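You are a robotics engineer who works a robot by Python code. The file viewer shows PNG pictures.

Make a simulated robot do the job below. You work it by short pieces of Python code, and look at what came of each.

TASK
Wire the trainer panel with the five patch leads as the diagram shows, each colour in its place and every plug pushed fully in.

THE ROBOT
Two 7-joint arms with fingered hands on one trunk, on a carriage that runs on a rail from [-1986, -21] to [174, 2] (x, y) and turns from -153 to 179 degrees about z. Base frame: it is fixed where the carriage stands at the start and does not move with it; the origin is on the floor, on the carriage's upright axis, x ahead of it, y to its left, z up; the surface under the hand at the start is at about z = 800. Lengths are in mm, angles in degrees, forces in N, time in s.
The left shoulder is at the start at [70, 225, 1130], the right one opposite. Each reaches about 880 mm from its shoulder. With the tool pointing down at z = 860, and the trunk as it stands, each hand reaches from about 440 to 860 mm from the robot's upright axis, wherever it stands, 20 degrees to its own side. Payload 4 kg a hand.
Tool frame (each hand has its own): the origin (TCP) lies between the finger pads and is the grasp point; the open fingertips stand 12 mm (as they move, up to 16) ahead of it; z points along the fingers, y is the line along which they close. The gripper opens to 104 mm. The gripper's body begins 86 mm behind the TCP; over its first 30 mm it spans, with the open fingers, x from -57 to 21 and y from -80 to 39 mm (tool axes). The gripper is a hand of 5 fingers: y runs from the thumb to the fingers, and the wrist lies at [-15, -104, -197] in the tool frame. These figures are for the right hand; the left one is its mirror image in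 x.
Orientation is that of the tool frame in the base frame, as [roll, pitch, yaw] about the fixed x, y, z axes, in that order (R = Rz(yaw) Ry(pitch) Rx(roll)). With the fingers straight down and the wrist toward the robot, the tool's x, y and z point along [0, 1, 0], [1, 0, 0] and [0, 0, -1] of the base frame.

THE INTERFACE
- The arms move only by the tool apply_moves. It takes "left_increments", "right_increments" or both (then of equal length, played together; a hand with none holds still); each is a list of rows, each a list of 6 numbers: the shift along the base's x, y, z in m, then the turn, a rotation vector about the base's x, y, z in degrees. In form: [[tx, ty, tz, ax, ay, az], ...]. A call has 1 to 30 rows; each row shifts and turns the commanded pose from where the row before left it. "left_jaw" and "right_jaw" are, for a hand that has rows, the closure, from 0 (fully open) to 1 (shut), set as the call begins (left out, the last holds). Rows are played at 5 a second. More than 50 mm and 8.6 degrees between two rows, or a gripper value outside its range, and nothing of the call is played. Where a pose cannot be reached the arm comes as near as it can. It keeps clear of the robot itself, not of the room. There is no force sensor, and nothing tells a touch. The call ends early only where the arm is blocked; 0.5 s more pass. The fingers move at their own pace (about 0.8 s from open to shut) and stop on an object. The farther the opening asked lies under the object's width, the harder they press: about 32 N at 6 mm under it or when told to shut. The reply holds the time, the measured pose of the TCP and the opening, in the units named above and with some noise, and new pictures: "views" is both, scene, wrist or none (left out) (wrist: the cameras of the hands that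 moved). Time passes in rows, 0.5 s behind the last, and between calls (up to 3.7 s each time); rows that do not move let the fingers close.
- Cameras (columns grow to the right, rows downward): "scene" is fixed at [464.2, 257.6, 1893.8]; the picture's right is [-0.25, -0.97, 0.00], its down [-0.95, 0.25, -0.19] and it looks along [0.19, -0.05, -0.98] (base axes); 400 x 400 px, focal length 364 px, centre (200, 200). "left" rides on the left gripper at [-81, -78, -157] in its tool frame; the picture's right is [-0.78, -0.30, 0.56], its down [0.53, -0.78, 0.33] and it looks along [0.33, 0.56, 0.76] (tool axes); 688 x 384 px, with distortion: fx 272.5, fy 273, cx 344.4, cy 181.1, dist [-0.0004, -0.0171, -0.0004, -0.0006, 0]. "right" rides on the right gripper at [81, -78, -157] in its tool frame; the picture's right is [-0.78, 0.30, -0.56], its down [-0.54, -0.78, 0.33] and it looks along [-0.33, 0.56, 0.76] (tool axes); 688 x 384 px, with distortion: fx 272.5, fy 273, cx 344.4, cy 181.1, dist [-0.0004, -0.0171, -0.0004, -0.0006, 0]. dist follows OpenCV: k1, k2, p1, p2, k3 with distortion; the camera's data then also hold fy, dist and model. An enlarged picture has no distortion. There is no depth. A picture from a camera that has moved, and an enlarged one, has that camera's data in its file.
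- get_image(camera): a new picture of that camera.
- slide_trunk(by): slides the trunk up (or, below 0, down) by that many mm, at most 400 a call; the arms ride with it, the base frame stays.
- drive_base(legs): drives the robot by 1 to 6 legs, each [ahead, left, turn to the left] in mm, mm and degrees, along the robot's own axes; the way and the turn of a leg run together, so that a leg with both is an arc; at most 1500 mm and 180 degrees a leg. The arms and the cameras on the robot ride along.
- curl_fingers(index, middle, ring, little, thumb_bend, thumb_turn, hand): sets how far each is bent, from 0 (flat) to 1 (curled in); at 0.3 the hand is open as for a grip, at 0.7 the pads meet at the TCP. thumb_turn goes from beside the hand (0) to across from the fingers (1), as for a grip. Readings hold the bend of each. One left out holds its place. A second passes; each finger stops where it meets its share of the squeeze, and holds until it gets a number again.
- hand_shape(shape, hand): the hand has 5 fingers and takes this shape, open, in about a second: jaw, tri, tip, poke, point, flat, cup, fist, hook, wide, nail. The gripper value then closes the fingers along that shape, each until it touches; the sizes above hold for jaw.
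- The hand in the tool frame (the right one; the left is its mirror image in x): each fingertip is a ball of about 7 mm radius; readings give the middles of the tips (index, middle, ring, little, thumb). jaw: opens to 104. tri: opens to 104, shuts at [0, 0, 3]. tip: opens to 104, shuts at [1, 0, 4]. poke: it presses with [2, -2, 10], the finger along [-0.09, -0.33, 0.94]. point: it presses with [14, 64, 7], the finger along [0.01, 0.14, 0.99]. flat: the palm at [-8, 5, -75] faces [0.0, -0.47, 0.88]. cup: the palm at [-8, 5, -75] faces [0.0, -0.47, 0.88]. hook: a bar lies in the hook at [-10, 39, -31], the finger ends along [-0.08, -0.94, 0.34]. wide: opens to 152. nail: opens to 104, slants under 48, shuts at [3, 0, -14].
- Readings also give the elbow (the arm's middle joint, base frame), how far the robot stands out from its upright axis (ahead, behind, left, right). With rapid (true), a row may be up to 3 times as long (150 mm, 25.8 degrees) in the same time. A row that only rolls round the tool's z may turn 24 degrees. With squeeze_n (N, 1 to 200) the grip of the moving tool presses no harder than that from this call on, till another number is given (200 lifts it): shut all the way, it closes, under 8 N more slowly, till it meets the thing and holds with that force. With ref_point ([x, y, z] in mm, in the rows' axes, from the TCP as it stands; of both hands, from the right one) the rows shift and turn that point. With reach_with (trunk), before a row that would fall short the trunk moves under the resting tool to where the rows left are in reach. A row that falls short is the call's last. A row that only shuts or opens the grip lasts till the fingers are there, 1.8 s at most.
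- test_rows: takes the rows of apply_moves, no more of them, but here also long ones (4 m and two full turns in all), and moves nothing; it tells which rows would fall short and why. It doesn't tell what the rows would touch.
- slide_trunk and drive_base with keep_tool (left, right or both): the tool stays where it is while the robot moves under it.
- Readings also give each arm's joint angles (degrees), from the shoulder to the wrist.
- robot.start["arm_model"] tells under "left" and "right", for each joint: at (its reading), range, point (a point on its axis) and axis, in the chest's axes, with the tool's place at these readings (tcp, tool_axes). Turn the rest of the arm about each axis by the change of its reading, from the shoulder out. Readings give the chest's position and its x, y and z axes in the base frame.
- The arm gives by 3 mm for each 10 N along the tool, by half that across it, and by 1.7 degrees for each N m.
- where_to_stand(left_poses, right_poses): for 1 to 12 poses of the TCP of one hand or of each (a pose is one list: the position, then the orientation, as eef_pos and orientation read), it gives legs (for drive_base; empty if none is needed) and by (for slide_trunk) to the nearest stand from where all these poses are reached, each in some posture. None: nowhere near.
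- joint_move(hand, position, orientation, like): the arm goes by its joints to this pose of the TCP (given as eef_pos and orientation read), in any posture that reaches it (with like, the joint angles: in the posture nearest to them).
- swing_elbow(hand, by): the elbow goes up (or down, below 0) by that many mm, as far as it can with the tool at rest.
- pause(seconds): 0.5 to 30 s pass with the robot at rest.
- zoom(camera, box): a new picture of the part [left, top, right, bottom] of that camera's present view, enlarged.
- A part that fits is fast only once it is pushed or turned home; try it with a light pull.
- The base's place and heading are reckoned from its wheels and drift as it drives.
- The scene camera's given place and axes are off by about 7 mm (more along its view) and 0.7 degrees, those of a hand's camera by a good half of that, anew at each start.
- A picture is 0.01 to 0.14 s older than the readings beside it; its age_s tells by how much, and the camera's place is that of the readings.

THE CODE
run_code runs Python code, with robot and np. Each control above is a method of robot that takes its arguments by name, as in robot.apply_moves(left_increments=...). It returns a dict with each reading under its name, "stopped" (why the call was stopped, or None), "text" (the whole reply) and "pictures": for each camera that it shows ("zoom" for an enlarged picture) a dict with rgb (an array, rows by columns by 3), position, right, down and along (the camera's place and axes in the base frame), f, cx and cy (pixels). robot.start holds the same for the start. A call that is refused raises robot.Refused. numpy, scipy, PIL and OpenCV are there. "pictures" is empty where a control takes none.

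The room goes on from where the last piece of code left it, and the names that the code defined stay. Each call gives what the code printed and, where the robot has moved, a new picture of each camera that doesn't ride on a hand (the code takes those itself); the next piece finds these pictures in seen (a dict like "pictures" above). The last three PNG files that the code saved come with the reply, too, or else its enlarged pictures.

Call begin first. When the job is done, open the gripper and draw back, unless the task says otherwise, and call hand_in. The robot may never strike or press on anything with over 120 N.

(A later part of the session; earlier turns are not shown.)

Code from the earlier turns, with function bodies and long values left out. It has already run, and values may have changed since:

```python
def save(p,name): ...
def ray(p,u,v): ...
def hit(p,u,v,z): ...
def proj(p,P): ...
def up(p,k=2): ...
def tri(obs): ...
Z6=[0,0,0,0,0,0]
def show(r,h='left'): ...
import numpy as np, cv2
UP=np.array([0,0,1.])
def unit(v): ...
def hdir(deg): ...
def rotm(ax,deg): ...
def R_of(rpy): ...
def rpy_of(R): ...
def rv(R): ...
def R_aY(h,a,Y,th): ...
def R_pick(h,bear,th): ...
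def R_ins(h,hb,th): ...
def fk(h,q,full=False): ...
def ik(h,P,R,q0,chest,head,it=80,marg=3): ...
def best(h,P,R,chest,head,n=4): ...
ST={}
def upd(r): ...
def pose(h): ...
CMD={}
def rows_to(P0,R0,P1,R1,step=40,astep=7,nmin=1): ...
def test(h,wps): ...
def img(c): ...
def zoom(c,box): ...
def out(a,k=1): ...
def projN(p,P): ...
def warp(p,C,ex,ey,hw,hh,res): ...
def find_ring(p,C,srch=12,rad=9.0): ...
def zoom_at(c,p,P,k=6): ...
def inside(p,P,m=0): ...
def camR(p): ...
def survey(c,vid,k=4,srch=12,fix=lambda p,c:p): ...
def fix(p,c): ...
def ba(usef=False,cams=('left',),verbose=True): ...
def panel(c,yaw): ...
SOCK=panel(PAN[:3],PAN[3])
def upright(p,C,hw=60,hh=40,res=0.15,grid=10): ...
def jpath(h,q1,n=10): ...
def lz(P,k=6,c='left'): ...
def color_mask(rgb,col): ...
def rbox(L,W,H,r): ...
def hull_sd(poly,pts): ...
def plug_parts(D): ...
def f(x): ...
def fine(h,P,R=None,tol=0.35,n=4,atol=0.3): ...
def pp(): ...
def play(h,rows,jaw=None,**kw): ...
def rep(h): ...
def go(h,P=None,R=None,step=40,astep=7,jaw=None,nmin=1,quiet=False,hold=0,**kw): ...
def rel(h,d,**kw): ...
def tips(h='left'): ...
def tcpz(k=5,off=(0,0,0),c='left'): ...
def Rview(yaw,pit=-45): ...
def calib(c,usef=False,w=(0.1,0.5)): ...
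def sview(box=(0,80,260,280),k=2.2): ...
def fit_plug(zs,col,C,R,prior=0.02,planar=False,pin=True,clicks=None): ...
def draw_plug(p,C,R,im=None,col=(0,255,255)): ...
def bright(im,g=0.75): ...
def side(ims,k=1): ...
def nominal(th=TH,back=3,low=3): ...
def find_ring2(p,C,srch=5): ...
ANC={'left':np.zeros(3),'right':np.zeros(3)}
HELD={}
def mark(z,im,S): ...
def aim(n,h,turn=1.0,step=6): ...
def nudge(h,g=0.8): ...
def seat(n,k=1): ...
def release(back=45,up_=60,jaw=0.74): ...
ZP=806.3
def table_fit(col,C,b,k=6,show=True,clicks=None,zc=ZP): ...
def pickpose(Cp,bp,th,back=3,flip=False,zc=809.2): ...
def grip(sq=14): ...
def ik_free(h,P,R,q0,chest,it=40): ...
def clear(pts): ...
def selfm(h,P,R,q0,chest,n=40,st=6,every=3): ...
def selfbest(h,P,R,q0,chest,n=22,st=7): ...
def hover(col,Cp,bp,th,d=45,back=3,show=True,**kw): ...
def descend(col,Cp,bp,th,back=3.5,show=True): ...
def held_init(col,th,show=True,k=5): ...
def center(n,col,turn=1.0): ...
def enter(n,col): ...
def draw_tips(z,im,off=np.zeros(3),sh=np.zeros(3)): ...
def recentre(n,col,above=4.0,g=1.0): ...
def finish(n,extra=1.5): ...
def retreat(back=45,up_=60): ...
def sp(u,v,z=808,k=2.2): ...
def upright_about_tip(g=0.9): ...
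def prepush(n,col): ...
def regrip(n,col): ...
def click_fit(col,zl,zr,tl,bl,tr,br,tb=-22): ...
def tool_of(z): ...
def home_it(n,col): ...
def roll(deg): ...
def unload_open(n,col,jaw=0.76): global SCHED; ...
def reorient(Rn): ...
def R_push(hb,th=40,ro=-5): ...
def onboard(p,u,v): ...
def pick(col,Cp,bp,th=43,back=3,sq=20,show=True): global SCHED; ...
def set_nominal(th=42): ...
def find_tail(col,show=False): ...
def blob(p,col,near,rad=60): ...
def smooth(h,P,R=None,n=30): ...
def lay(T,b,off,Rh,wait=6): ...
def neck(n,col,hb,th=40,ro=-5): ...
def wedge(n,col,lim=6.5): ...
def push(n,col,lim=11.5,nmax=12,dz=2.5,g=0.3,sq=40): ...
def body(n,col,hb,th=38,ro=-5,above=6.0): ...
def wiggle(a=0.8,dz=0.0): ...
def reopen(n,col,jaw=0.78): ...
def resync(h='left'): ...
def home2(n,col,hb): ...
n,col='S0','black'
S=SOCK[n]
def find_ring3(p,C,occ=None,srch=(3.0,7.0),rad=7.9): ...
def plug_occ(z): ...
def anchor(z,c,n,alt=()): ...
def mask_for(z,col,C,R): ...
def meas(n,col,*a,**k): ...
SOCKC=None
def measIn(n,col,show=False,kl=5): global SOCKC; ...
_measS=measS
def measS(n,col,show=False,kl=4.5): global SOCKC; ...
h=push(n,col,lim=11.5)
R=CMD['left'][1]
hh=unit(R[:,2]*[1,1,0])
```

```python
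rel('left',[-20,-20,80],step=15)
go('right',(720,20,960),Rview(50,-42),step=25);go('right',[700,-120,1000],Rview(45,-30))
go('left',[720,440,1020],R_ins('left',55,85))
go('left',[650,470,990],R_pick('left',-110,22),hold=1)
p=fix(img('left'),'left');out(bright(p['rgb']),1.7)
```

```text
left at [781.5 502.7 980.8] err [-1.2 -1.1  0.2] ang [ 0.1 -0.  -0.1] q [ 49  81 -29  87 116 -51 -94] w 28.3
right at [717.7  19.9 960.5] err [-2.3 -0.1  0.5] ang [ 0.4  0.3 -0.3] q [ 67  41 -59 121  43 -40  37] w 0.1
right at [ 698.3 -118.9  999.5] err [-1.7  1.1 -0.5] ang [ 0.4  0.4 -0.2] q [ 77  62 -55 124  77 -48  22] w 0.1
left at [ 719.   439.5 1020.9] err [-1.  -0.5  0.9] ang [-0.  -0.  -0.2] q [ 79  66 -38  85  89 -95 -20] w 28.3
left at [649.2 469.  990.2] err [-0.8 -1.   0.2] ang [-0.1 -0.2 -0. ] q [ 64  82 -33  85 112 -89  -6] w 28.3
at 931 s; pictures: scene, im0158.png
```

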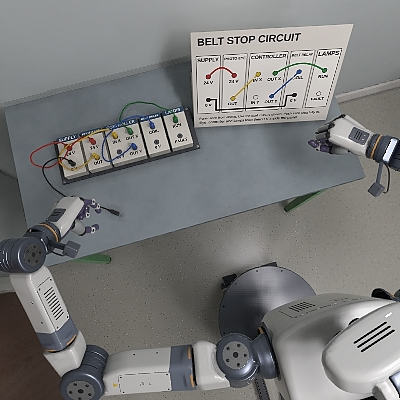

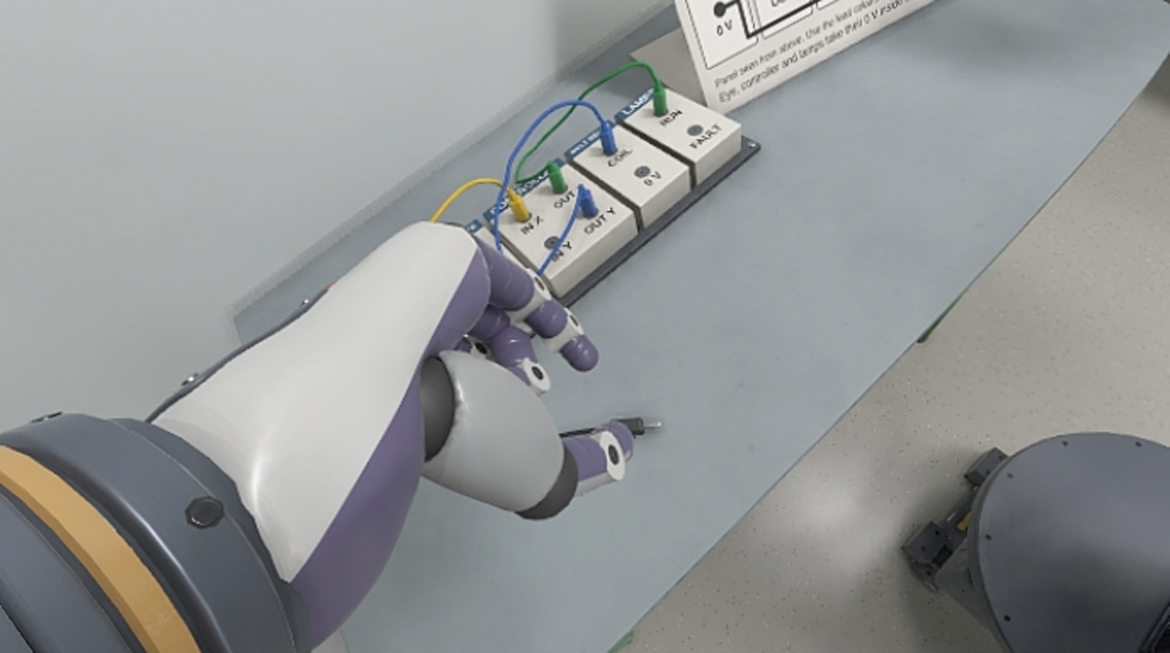

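```python
c=hit(p,627/1.7,426/1.7,808);t=hit(p,662/1.7,425/1.7,806);b=np.degrees(np.arctan2(*(t-c)[[1,0]]));print(c,b)
print(test('left',[pickpose(c,b,41)]))
SCHED=(4,2.5,1.5,1.0,0.6,0.5,0.4)
Cp,bp=hover('black',c,b,41,55,jaw=0.76,show=True)
```

```text
[692.39 451.98 808.  ] -129.3621105659713
every row is in reach
left fingertips at the last pose, as now bent (base frame): [[709.0, 442.0, 809.0], [716.0, 488.0, 842.0], [725.0, 504.0, 837.0], [732.0, 514.0, 835.0], [678.0, 469.0, 810.0]]
left at [684.5 479.5 860.1] err [-1.  -0.2 -0.5] ang [-0.1 -0.3  0. ] q [  63   61  -40   47  117 -106  -34] w 28.3
black [690.97 453.27 806.3 ] -131.9 (0.21, [89], [17])
at 933 s; pictures: scene, im0159.png
```

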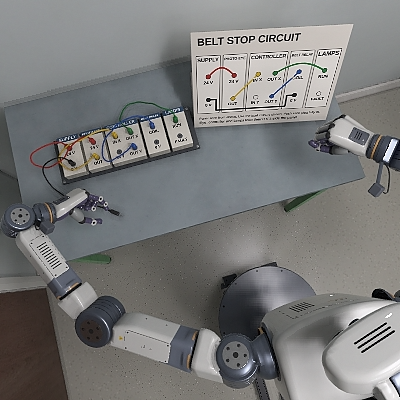

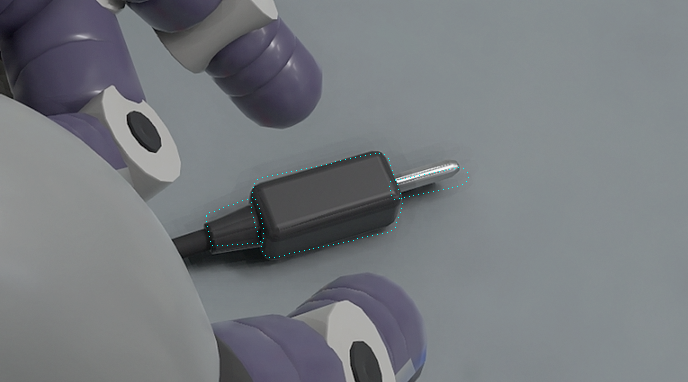

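```python
z=lz(np.array([c[0],c[1],ZP])+hdir(b)*4,5)
t=hit(z,459,166,ZP);e=hit(z,208,237,ZP);a=unit(t-e);bp=np.degrees(np.arctan2(a[1],a[0]));Cp=(t+e)/2-3*a;print(Cp,bp,np.linalg.norm(t-e))
im0=bright(draw_plug(z,Cp,rotm(UP,bp)))
Pp,Rp=pickpose(Cp,bp,41,3.5)
go('left',Pp+[0,0,16],Rp,step=10,hold=1,quiet=True);go('left',Pp+[0,0,6],Rp,step=5,hold=2,quiet=True)
go('left',Pp+[0,0,0],Rp,step=3,hold=2);print(tips())
z=lz(Cp,4.5);side([im0,bright(draw_plug(z,Cp,rotm(UP,bp)))])
```

```text
[691.68 453.69 806.3 ] -128.05516699610158 49.76873456768636
left at [691.8 459.3 813.3] err [-2.8  0.7  1.6] ang [ 0.  -0.1 -0.4] q [ 57  61 -42  50 119 -98 -36] w 21.1
(array([702.61, 447.17, 809.65]), array([678.77, 468.3 , 811.15]))
at 937 s; pictures: scene, im0160.png
```

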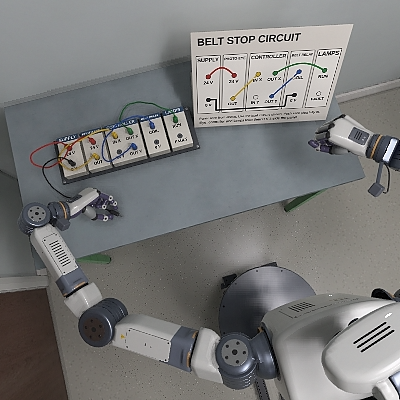

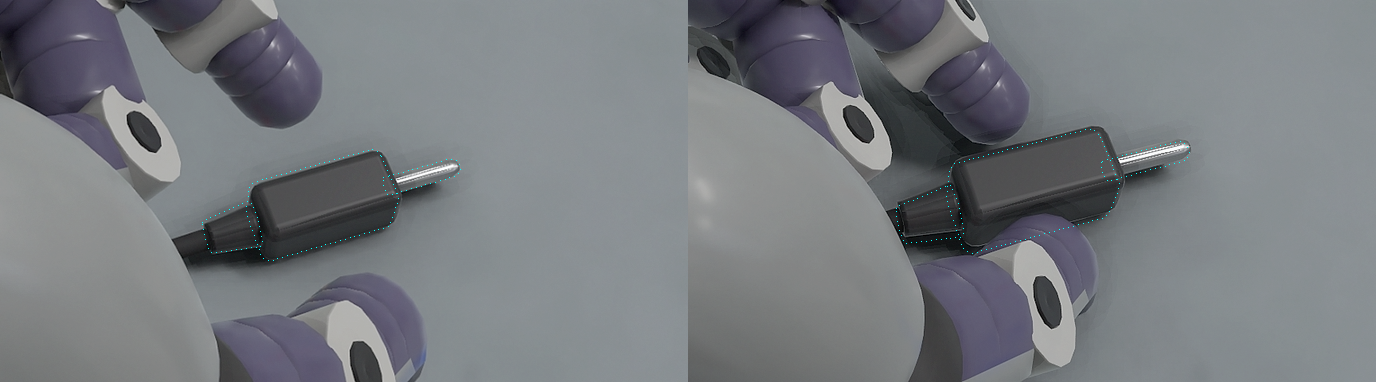

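```python
rel('left',[0.5,0,-0.7],step=2,hold=1,quiet=True)
grip(20);rel('left',[0,0,30],step=8,hold=1);print(ST['left_fingertips'][0],ST['left_fingertips'][4])
z1=tcpz(4.5);set_nominal(40)
n,col='B0','black';S=SOCK[n]
path=[((700,390,890),R_pick('left',-115,35)),((745,320,915),R_pick('left',-105,10)),((795,285,925),R_ins('left',68,68))]
print(test('left',path+[(S+[-12,-10,70],R_ins('left',56,40)),(S+[0,0,15],R_ins('left',55,35))]))
for P,R in path: go('left',P,R,step=10,astep=4)
RV=((745,-10,930),Rview(50,-42));go('right',*RV,hold=2)
side([bright(z1['rgb']),bright(lz(np.array([830,400,880.]),2,'right')['rgb'])])
```

```text
closed 11.8 (array([700.49, 448.45, 809.3 ]), array([682.55, 464.29, 810.42]))
left at [693.6 459.7 850.5] err [-1.5  1.1  0.5] ang [ 0.  -0.1 -0.4] q [  61   61  -41   52  119 -101  -32] w 11.2
[-1.6, 10.0, 2.5] [-1.4, -11.6, 3.1]
every row is in reach
left fingertips at the last pose, as now bent (base frame): [[873.0, 272.0, 854.0], [838.0, 242.0, 896.0], [837.0, 247.0, 914.0], [838.0, 250.0, 927.0], [855.0, 284.0, 854.0]]
left at [700.5 388.4 890.2] err [ 0.5 -1.6  0.2] ang [-0.1 -0.  -0. ] q [ 55  72 -39  82 119 -78  -8] w 11.2
left at [744.8 319.8 916.7] err [-0.2 -0.2  1.7] ang [ 0.1 -0.  -0.1] q [ 68  64 -46 100  82 -77  19] w 11.2
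left at [796.4 283.9 926. ] err [ 1.4 -1.1  1. ] ang [ 0.   0.1 -0.3] q [ 81  51 -60 102  56 -86  14] w 9.8
right at [743.7 -10.3 931.6] err [-1.3 -0.3  1.6] ang [ 0.1  0.1 -0.1] q [ 63  45 -59 117  48 -33  28] w 0.1
at 951 s; pictures: scene, im0161.png
```

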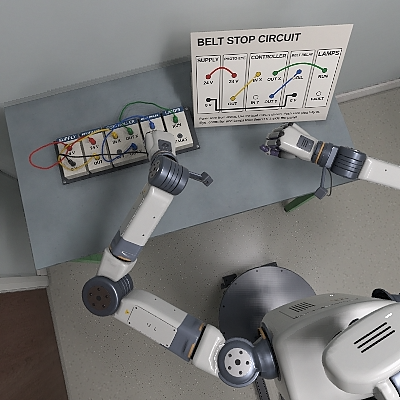

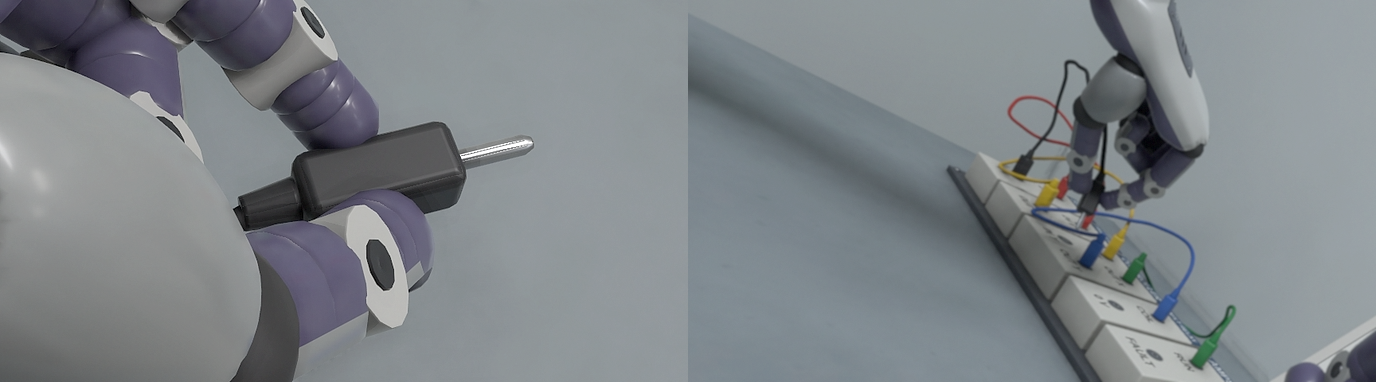

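```python
go('left',S+[-10,-8,68],R_ins('left',56,40),step=8,astep=4,hold=1)
RV=((750,10,930),Rview(50,-42));go('right',*RV,hold=2)
resync()
ANC['left']=np.zeros(3);ANC['right']=np.zeros(3)
SCHED=(3,2,1.3,0.9,0.6,0.5,0.4)
meas(n,col,True,kl=4)
```

```text
left at [852.7 267.4 909.2] err [-0.5 -1.7 -0.6] ang [-0.  -0.1 -0.3] q [ 78  45 -70 103  31 -78   3] w 9.8
right at [749.1   9.2 929.9] err [-0.9 -0.8 -0.1] ang [ 0.2  0.1 -0.1] q [ 63  41 -59 116  46 -34  30] w 0.1
bias [ 0.05 -1.19 -0.06] [-0.15 -0.05 -0.25]
 tip [-6.2 -5.5 32.1] tilt [-2.2 -3.4] ct [-1.4  1.2 10.4] (0.19, [92, 42], [26, 25])   err [-0.1  0.3 -0. ]
at 956 s; pictures: scene, im0162.png
```

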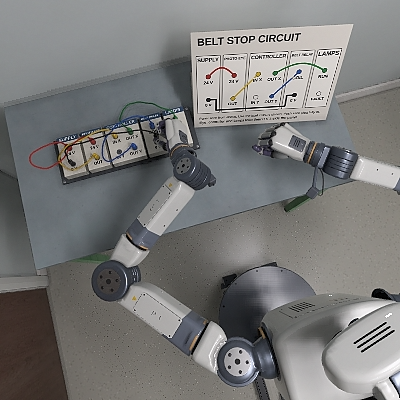

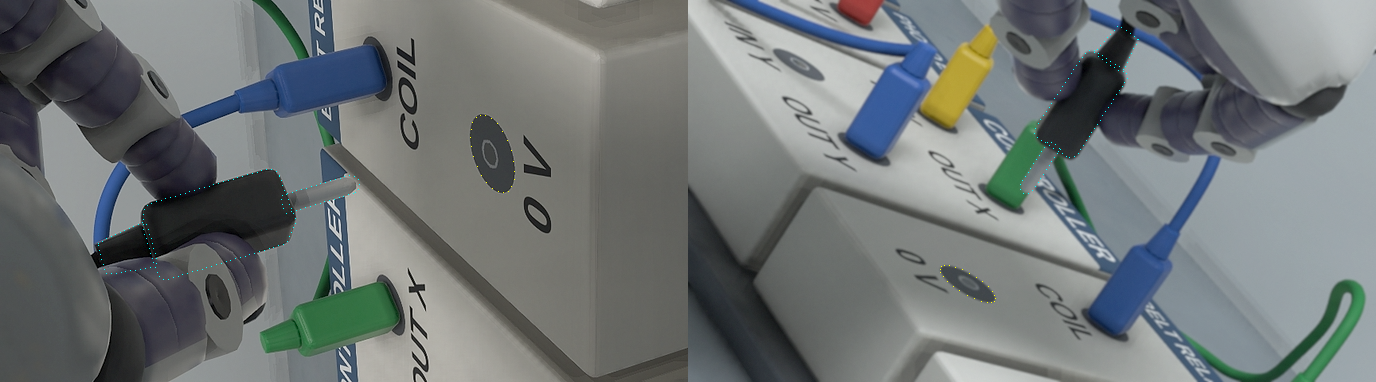

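```python
SCHED=(1.8,1.2,0.9,0.7,0.6,0.5,0.4)
aim(n,12,0.8);meas(n,col,False)
nudge(3.0,0.9);meas(n,col,False,kl=6)
for i in range(4):
    if np.linalg.norm(HELD['tip'][:2])<0.8: break
    nudge(3.0,0.7);meas(n,col,False,kl=6)
side([mark(z,bright(draw_plug(z,HELD['cw'],HELD['rw'])),S) for z in HELD['zs']])
if np.linalg.norm(HELD['tip'][:2])<1.1:
    t=HELD['tip'];rel('left',[-0.6*t[0],-0.6*t[1],-4.5-t[2]],step=2,hold=2,quiet=True);meas(n,col,False,kl=6,pin=False);seat(n)
```

```text
tip [ 2.4  2.  12.7] tilt [3.3 1.9] ct [-1.3  1.4 11.1] (0.18, [134, 53], [28, 14])   err [-0.3  0.6  0.8]
 tip [-0.4 -0.4  2.5] tilt [-0.7 -0.3] ct [-1.   1.7 11.6] (0.19, [165, 54], [28, 18])   err [ 1.4 -0.   1.4]
 tip [-2.8 -1.7 -3.3] tilt [-4.2 -2.2] ct [-1.   1.3 10.8] (0.16, [143, 49], [0, 0])   err [0.8 0.4 2.2]
at 960 s; pictures: scene, im0163.png, im0164.png
```

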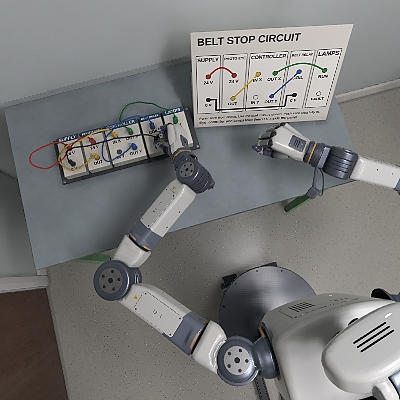

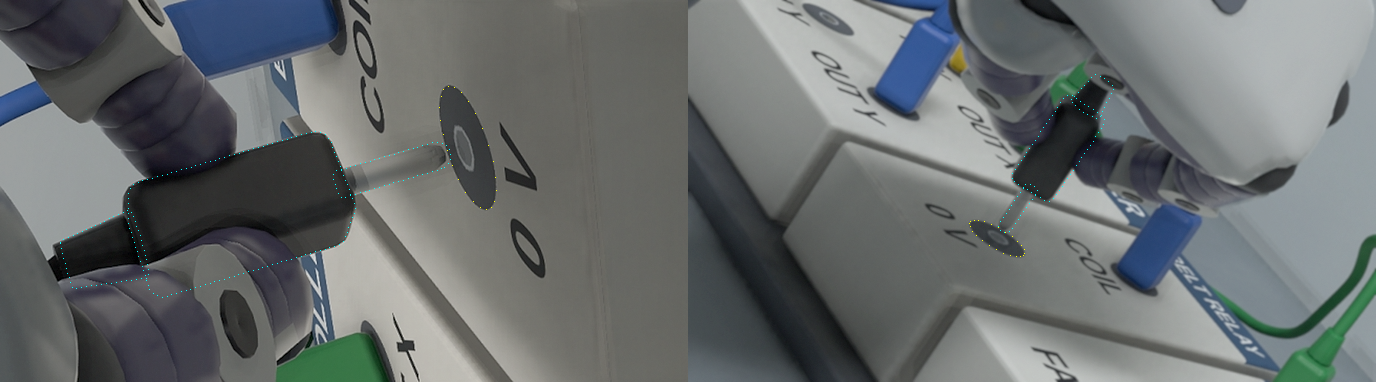

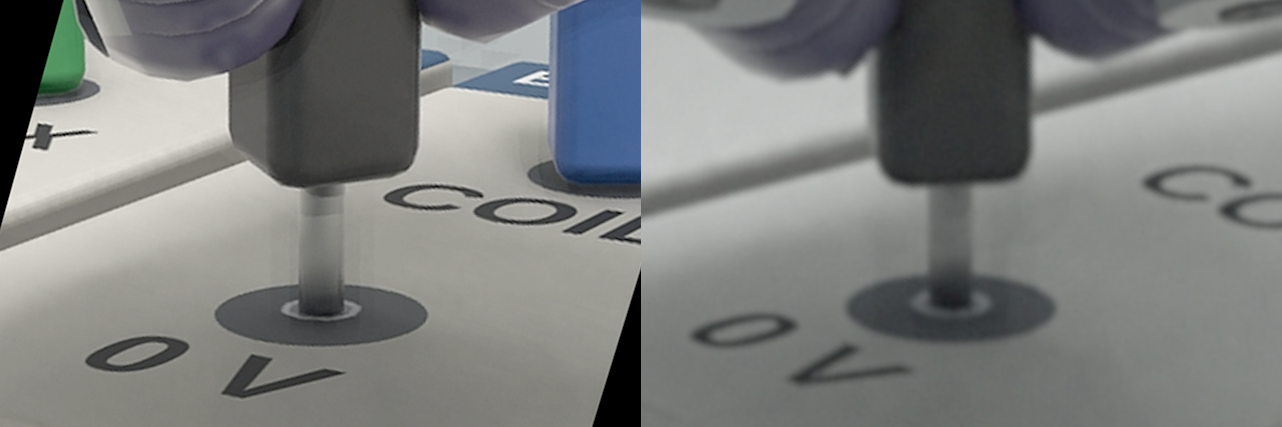

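```python
measIn(n,col)
play('left',[Z6]*2,jaw=1.0,squeeze_n=28)
for i in range(5):
    ez=(pose('left')[0]-CMD['left'][0])[2]
    if HELD['tip'][2]<-9 or ez>5.2: break
    a=HELD['ax'];d=np.clip(a[:2]*8,-0.4,0.4)
    rel('left',[d[0],d[1],-2.7],step=1.5,hold=2,quiet=True);measIn(n,col)
SCHED=(2.2,1.4,1.0,0.8,0.6,0.5,0.4)
if HELD['tip'][2]<-7.3:
    if HELD['tip'][2]>-8.8: wiggle(0.7,0.0);measS(n,col)
    home2(n,col,54)
else: seat(n)
```

```text
tip [ 0.   0.  -3.2] tilt [2.1 1.6] ct [-1.   1.2 10.5] (0.17, [118, 42], [0, 0])   err [0.8 0.4 2.2]
 tip [ 0.2  0.2 -4.3] tilt [4.9 5.1] ct [-0.9  1.2  9.3] (0.16, [98, 48], [0, 0])   err [-1.1  0.4  2.4]
 tip [ 0.1  0.2 -5.3] tilt [2.7 3.5] ct [-1.2  0.9  8.4] (0.16, [96, 36], [0, 0])   err [0.5 0.6 3.1]
 tip [ 0.4  0.3 -7.8] tilt [3.6 2.5] ct [-1.4  0.8  8.2] (0.17, [96, 47], [0, 0])   err [0.2 0.9 3.8]
 tip [ 0.4  0.5 -8. ] tilt [3.8 4.9] ct [-0.7  1.   8.6] (0.16, [96, 44], [0, 0])   err [-0.5 -1.   6.7]
 tipS [ 0.3  0.3 -9. ] tilt [2.8 3.2] ct [-0.5  1.3  9.2] (0.16, [88, 44])   err [-1.1 -0.5  4.9] w 7.6
 tipS [ 0.2 -0.1 -8.8] tilt [ 2.  -0.6] ct [-1.5  1.1 10. ] (0.14, [203, 55])   err [0.6 0.6 1.7] w 23.9
 tipS [ 0.1 -0.1 -9.1] tilt [ 0.6 -1.4] ct [-1.7  0.2 10.1] (0.13, [229, 55])   err [1.7 0.5 2. ] w 23.9
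 recentre by [1.81 2.95 1.17]
 tipS [ 0.2 -0.  -9. ] tilt [ 2.  -0.3] ct [-4.2  0.5  8.4] (0.13, [232, 53])   err [-0.3  0.9  1. ] w 23.9
 recentre by [1.01 0.86 0.25]
 tipS [ 0.1 -0.1 -9.1] tilt [ 1.3 -1. ] ct [-4.1  0.9  8.6] (0.13, [231, 54])   err [-0.8  0.7  0.8] w 23.9
(array([868.65, 270.57, 866.66]), array([850.8 , 283.57, 866.66]))
 tipS [-0.3 -0.1 -9.3] tilt [-2.5 -0.6] ct [-3.7  2.2  8.9] (0.18, [163, 55])   err [-0.7  0.9  0.4] w 5.0
 tipS [-0.3 -0.  -9.1] tilt [-3.  -0.2] ct [-3.5  2.1  8. ] (0.19, [164, 52])   err [0.5 0.5 1.8] w 5.0
 tipS [-0.3  0.2 -9.3] tilt [-2.5  1.4] ct [-2.8  2.4  7.8] (0.19, [129, 48])   err [ 0.5 -0.2  4.1] w 5.0
 tipS [-0.2  0.2 -9.5] tilt [-1.6  2. ] ct [-2.7  2.7  7.3] (0.15, [152, 47])   err [0.4 0.  6.4] w 5.2
 tipS [ -0.2   0.2 -10. ] tilt [-1.4  1.7] ct [-2.8  2.6  6.8] (0.17, [128, 46])   err [ 1.2 -0.7  6.8] w 5.7
 tipS [ -0.2   0.2 -10.9] tilt [-1.1  1.1] ct [-2.2  3.1  7.4] (0.17, [165, 38])   err [ 0.7 -1.6  9.2] w 5.8
 tipS [ -0.3  -0.  -16.1] tilt [-1.1 -0.1] ct [-3.9  2.5  8.1] (0.17, [164, 50])   err [0.7 0.1 9.4] w 5.7
home
left at [858.22 276.14 863.  ] err [0.7 0.1 9.4] ang [ 0.5 -0.4  0. ] q [ 70  49 -71 106  16 -66  13] w 5.7
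(array([868.4 , 270.97, 861.51]), array([852.35, 283.52, 861.58]))
at 983 s; pictures: scene, im0165.png
```

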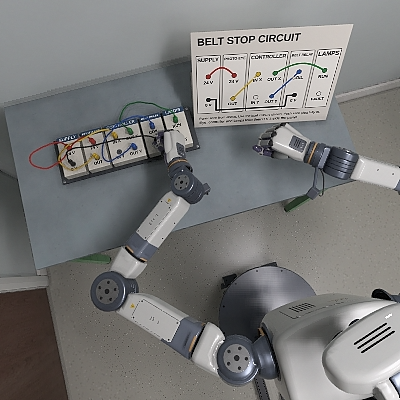

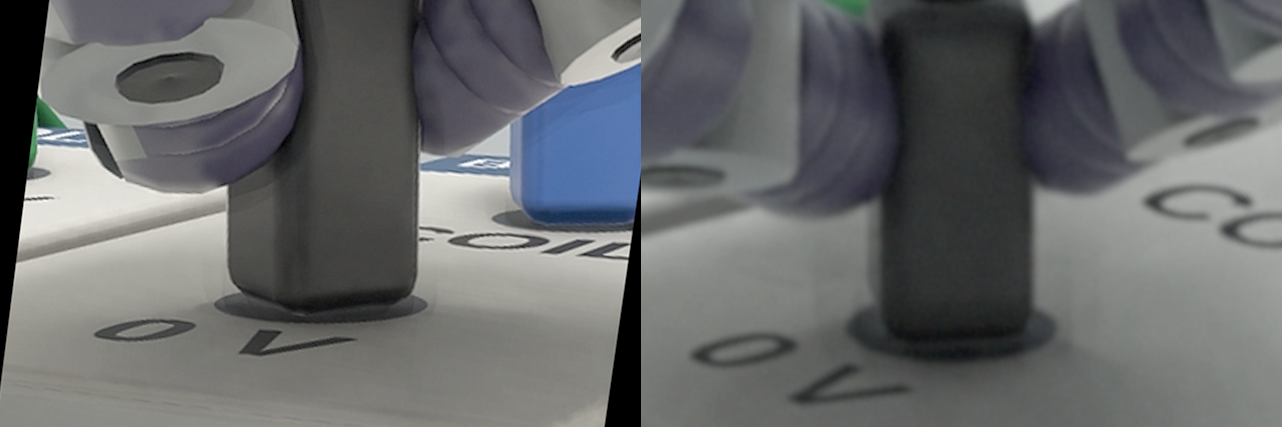

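```python
import inspect
print(n,col)
finish(n,0.5)
```

```text
B0 black
left at [857.9 274.7 860.3] err [ 0.4 -1.3  7.2] ang [ 0.4 -0.5  0. ] q [ 70  49 -71 106  16 -66  13] w 5.7
left at [857.7 276.6 862. ] err [0.2 0.6 0.2] ang [ 0.6  0.1 -0.1] q [ 70  50 -71 106  17 -67  12] w 5.7
at 987 s; pictures: scene, im0166.png
```

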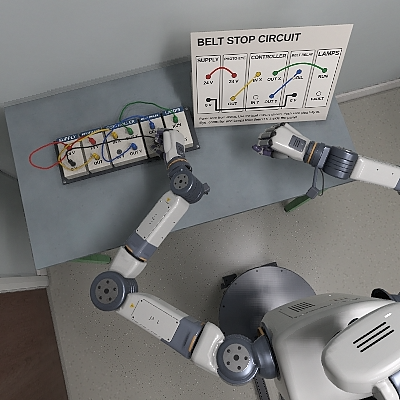

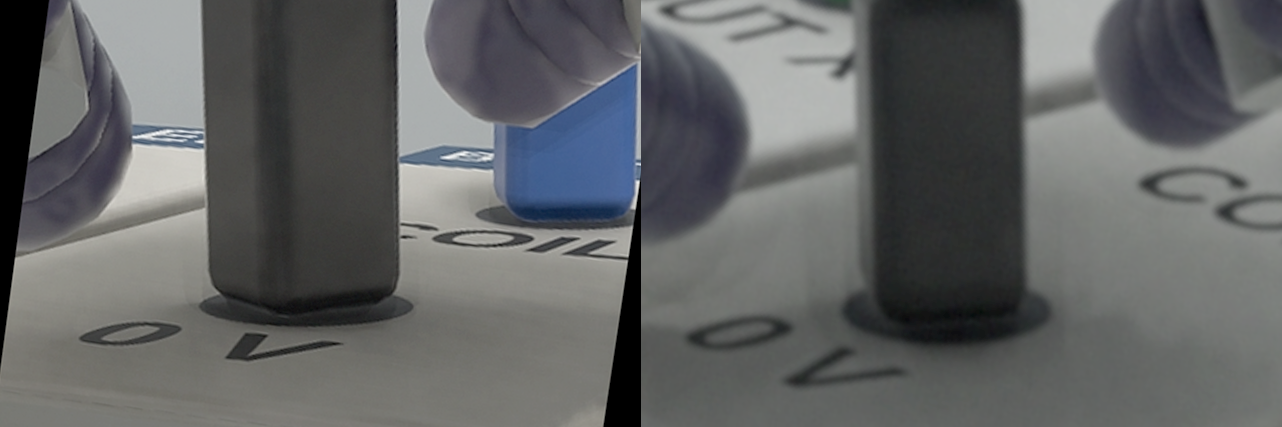

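```python
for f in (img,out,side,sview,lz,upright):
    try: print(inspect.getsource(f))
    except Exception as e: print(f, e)
a=robot.get_image(camera='left')['pictures']['left']['rgb']
b=robot.get_image(camera='right')['pictures']['right']['rgb']
from PIL import Image
Image.fromarray(np.vstack([a,b])).resize((1032,1152)).save('chk.png')
```

```text
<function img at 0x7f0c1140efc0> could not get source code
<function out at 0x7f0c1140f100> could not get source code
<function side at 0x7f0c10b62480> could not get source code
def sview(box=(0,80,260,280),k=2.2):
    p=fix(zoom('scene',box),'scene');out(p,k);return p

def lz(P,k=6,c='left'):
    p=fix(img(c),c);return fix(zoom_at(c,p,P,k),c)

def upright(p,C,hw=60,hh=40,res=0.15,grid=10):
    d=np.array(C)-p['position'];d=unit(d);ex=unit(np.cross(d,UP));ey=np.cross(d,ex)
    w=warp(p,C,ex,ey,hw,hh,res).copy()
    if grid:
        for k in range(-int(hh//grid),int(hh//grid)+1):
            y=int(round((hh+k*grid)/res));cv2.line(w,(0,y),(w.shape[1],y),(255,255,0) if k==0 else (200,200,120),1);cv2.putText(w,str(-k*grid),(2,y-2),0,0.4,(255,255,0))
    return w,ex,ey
at 987 s; pictures: chk.png
```

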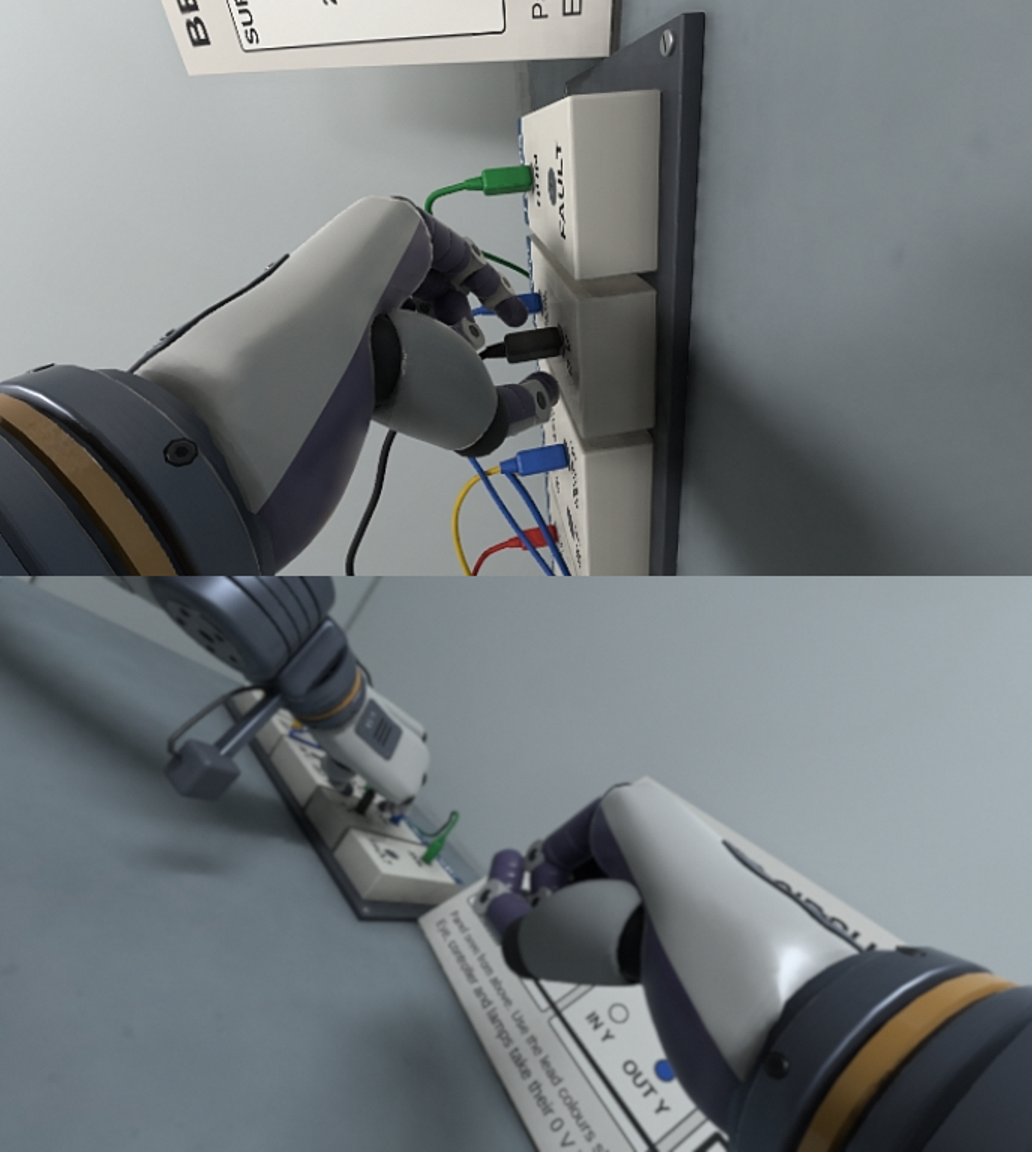

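```python
R=CMD['left'][1];hv=unit(R[:,2]*[1,1,0]);print(hv)
rel('left',-hv*22+[0,0,6],step=6,quiet=True);rel('left',-hv*22+[0,0,12],step=8)
a=robot.get_image(camera='left')['pictures']['left']['rgb']
b=robot.get_image(camera='right')['pictures']['right']['rgb']
Image.fromarray(np.vstack([a,b])).resize((1032,1152)).save('chk.png')
```

```text
[ 0.68  0.73 -0.  ]
left at [829.3 243.4 878.3] err [ 1.7 -0.3 -1.5] ang [ 0.3  0.2 -0.2] q [ 72  48 -72 113  17 -75  15] w 28.1
at 989 s; pictures: scene, chk.png
```

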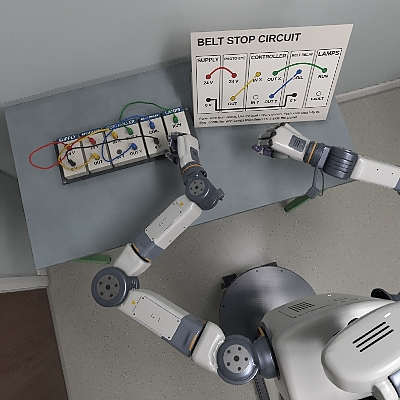

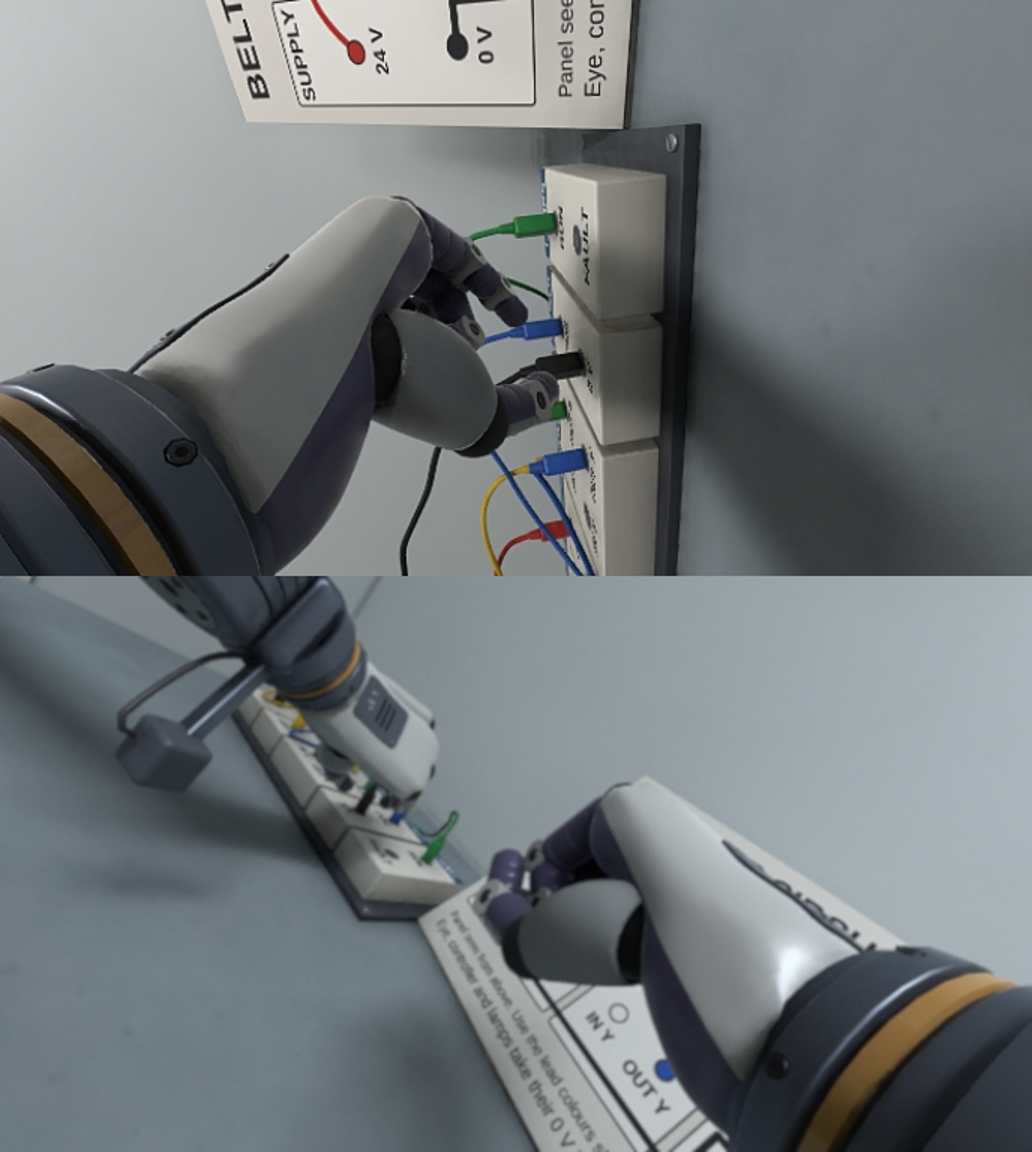

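```python
rel('left',-hv*30+[0,0,22],step=10,quiet=True)
rel('left',-hv*15+[0,0,50],step=15)
a=robot.get_image(camera='left')['pictures']['left']['rgb']
b=robot.get_image(camera='right')['pictures']['right']['rgb']
Image.fromarray(np.vstack([a,b])).resize((1032,1152)).save('chk.png')
p=sview((10,80,250,260),2.0)
```

```text
left at [797.1 210.6 951. ] err [-0.  -0.  -0.8] ang [0.3 0.3 0. ] q [ 79  44 -68 118  24 -88  12] w 28.1
at 992 s; pictures: scene, chk.png, im0167.png
```

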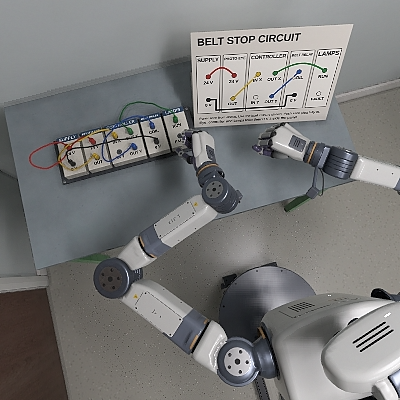

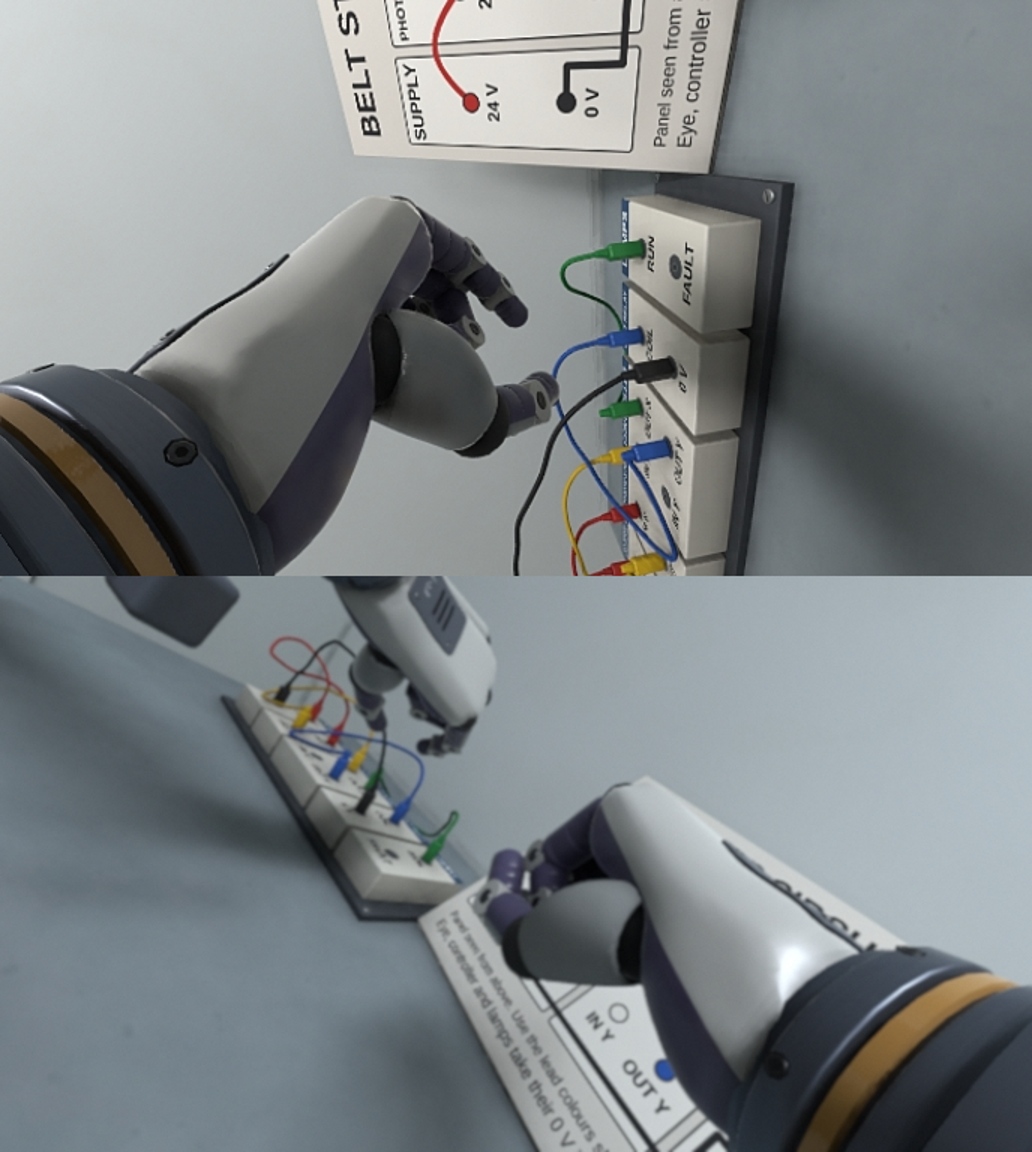

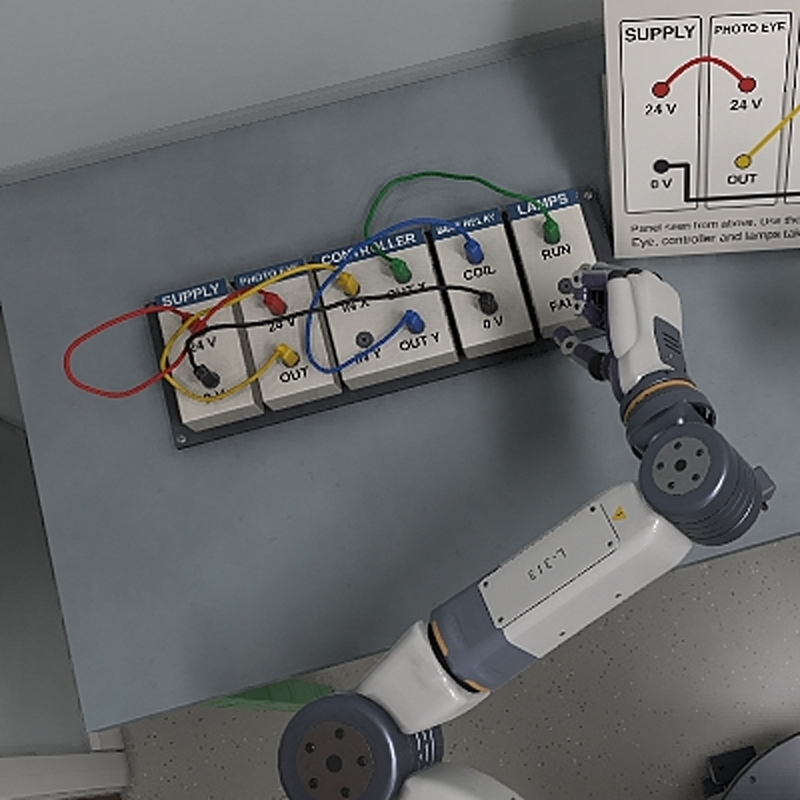

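```python
go('right',[700,-120,1000],Rview(45,-30))
def chk(names,c='left'):
    ims=[]
    for nn in names:
        S=SOCK[nn];z=lz(S+[0,0,8],6,c);w=bright(upright(z,S+[0,0,11],20,20,0.1,0)[0],0.7).copy()
        cv2.putText(w,nn,(5,20),0,0.7,(255,0,255),2);ims.append(w)
    side(ims,1)
chk(['OUTY','OUTX','B0']);chk(['COIL','RUN','INX'])
p=sview((180,10,370,140),3.0)
```

```text
right at [ 699.5 -119.2  999.9] err [-0.5  0.8 -0.1] ang [ 0.4 -0.1 -0. ] q [ 78  62 -56 123  78 -48  21] w 0.1
at 993 s; pictures: scene, im0168.png, im0169.png, im0170.png
```

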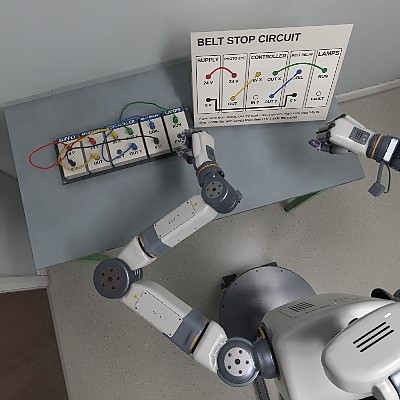

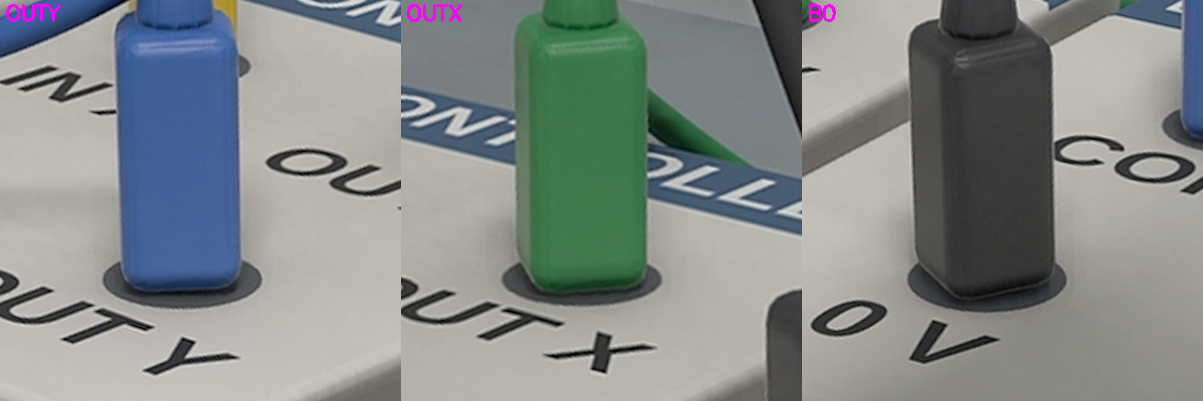

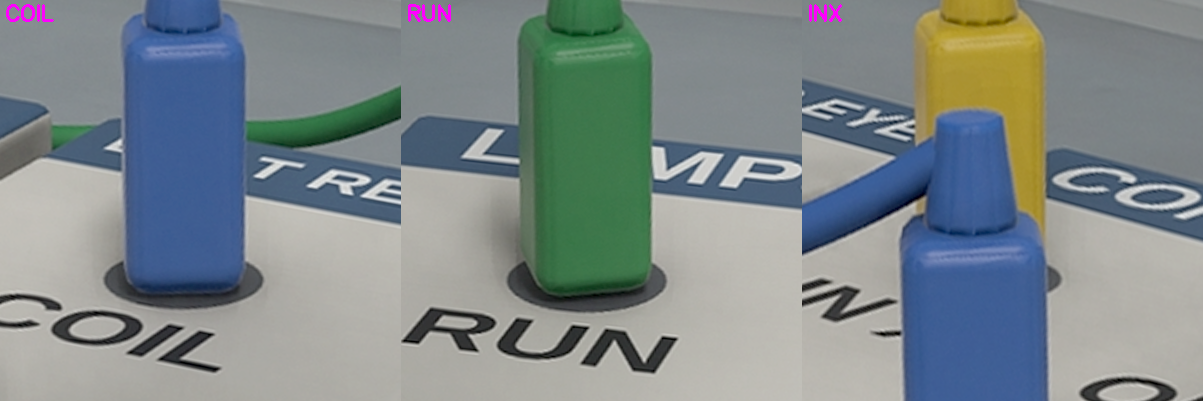

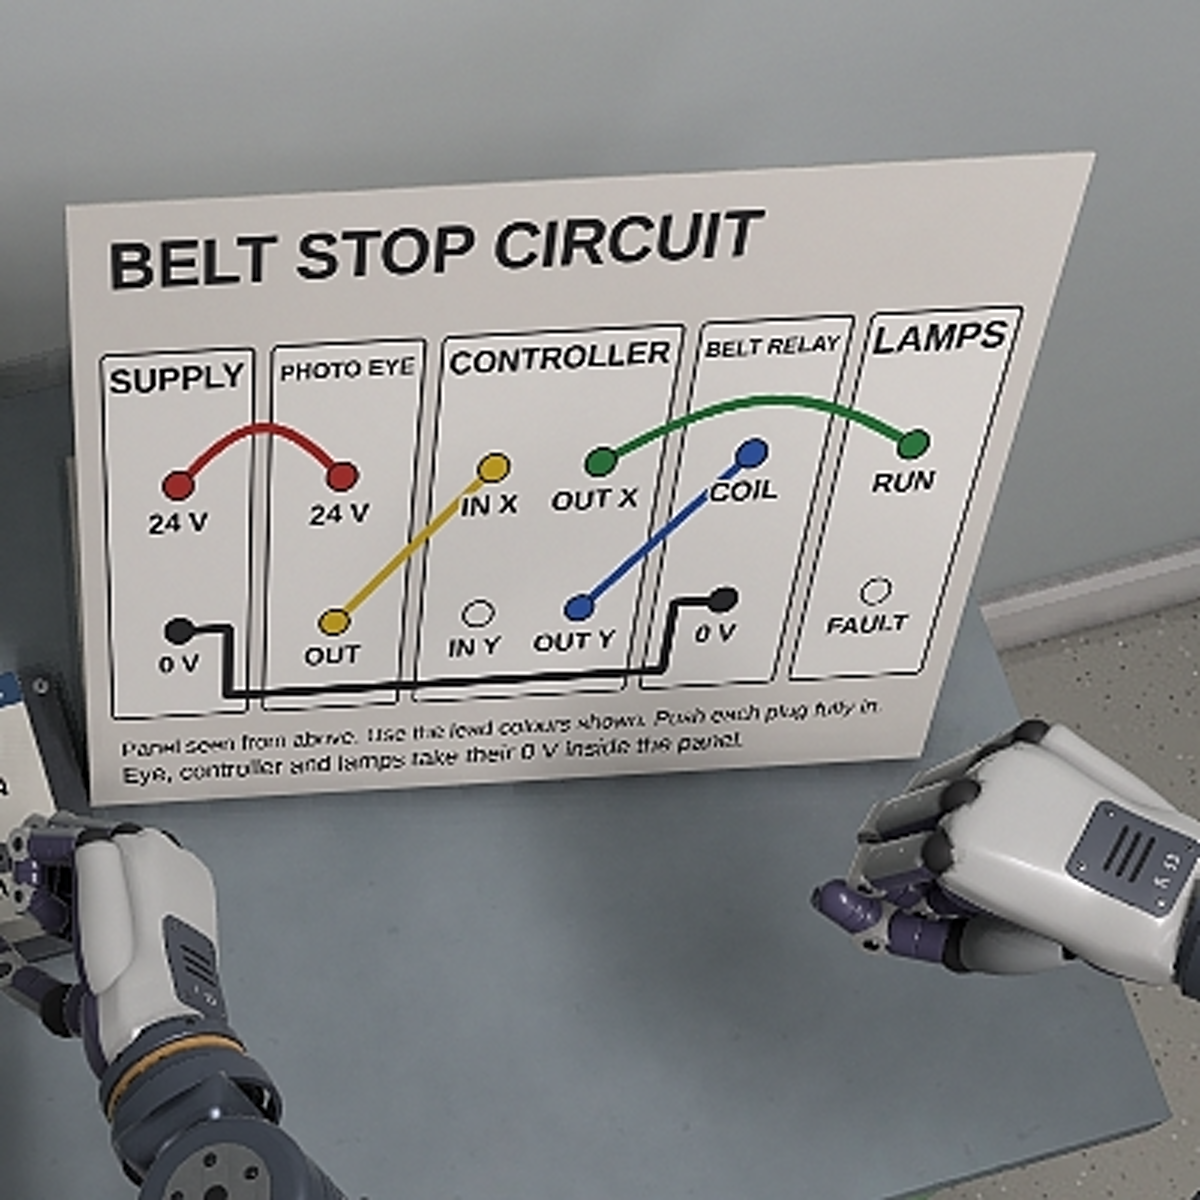

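```python
R0=CMD['left'][1]
print(test('left',[([760,240,965],R0),([760,450,960],R_ins('left',30,42))]))
go('left',[760,240,965],R0,quiet=True)
go('left',[760,450,960],R_ins('left',30,42))
chk(['S24','S0','P24']);chk(['POUT','INX','OUTY'])
a=robot.get_image(camera='left')['pictures']['left']['rgb']
Image.fromarray(np.rot90(a,-1)).resize((576,1032)).save('chk.png')
```

```text
every row is in reach
left fingertips at the last pose, as now bent (base frame): [[773.0, 434.0, 958.0], [733.0, 439.0, 998.0], [736.0, 444.0, 1016.0], [737.0, 446.0, 1029.0], [752.0, 469.0, 958.0]]
left at [761.5 450.3 960.8] err [1.5 0.3 0.8] ang [0.3 0.  0.1] q [ 77  84 -60 105  86 -49 -54] w 28.1
at 996 s; pictures: scene, im0171.png, im0172.png, chk.png
```

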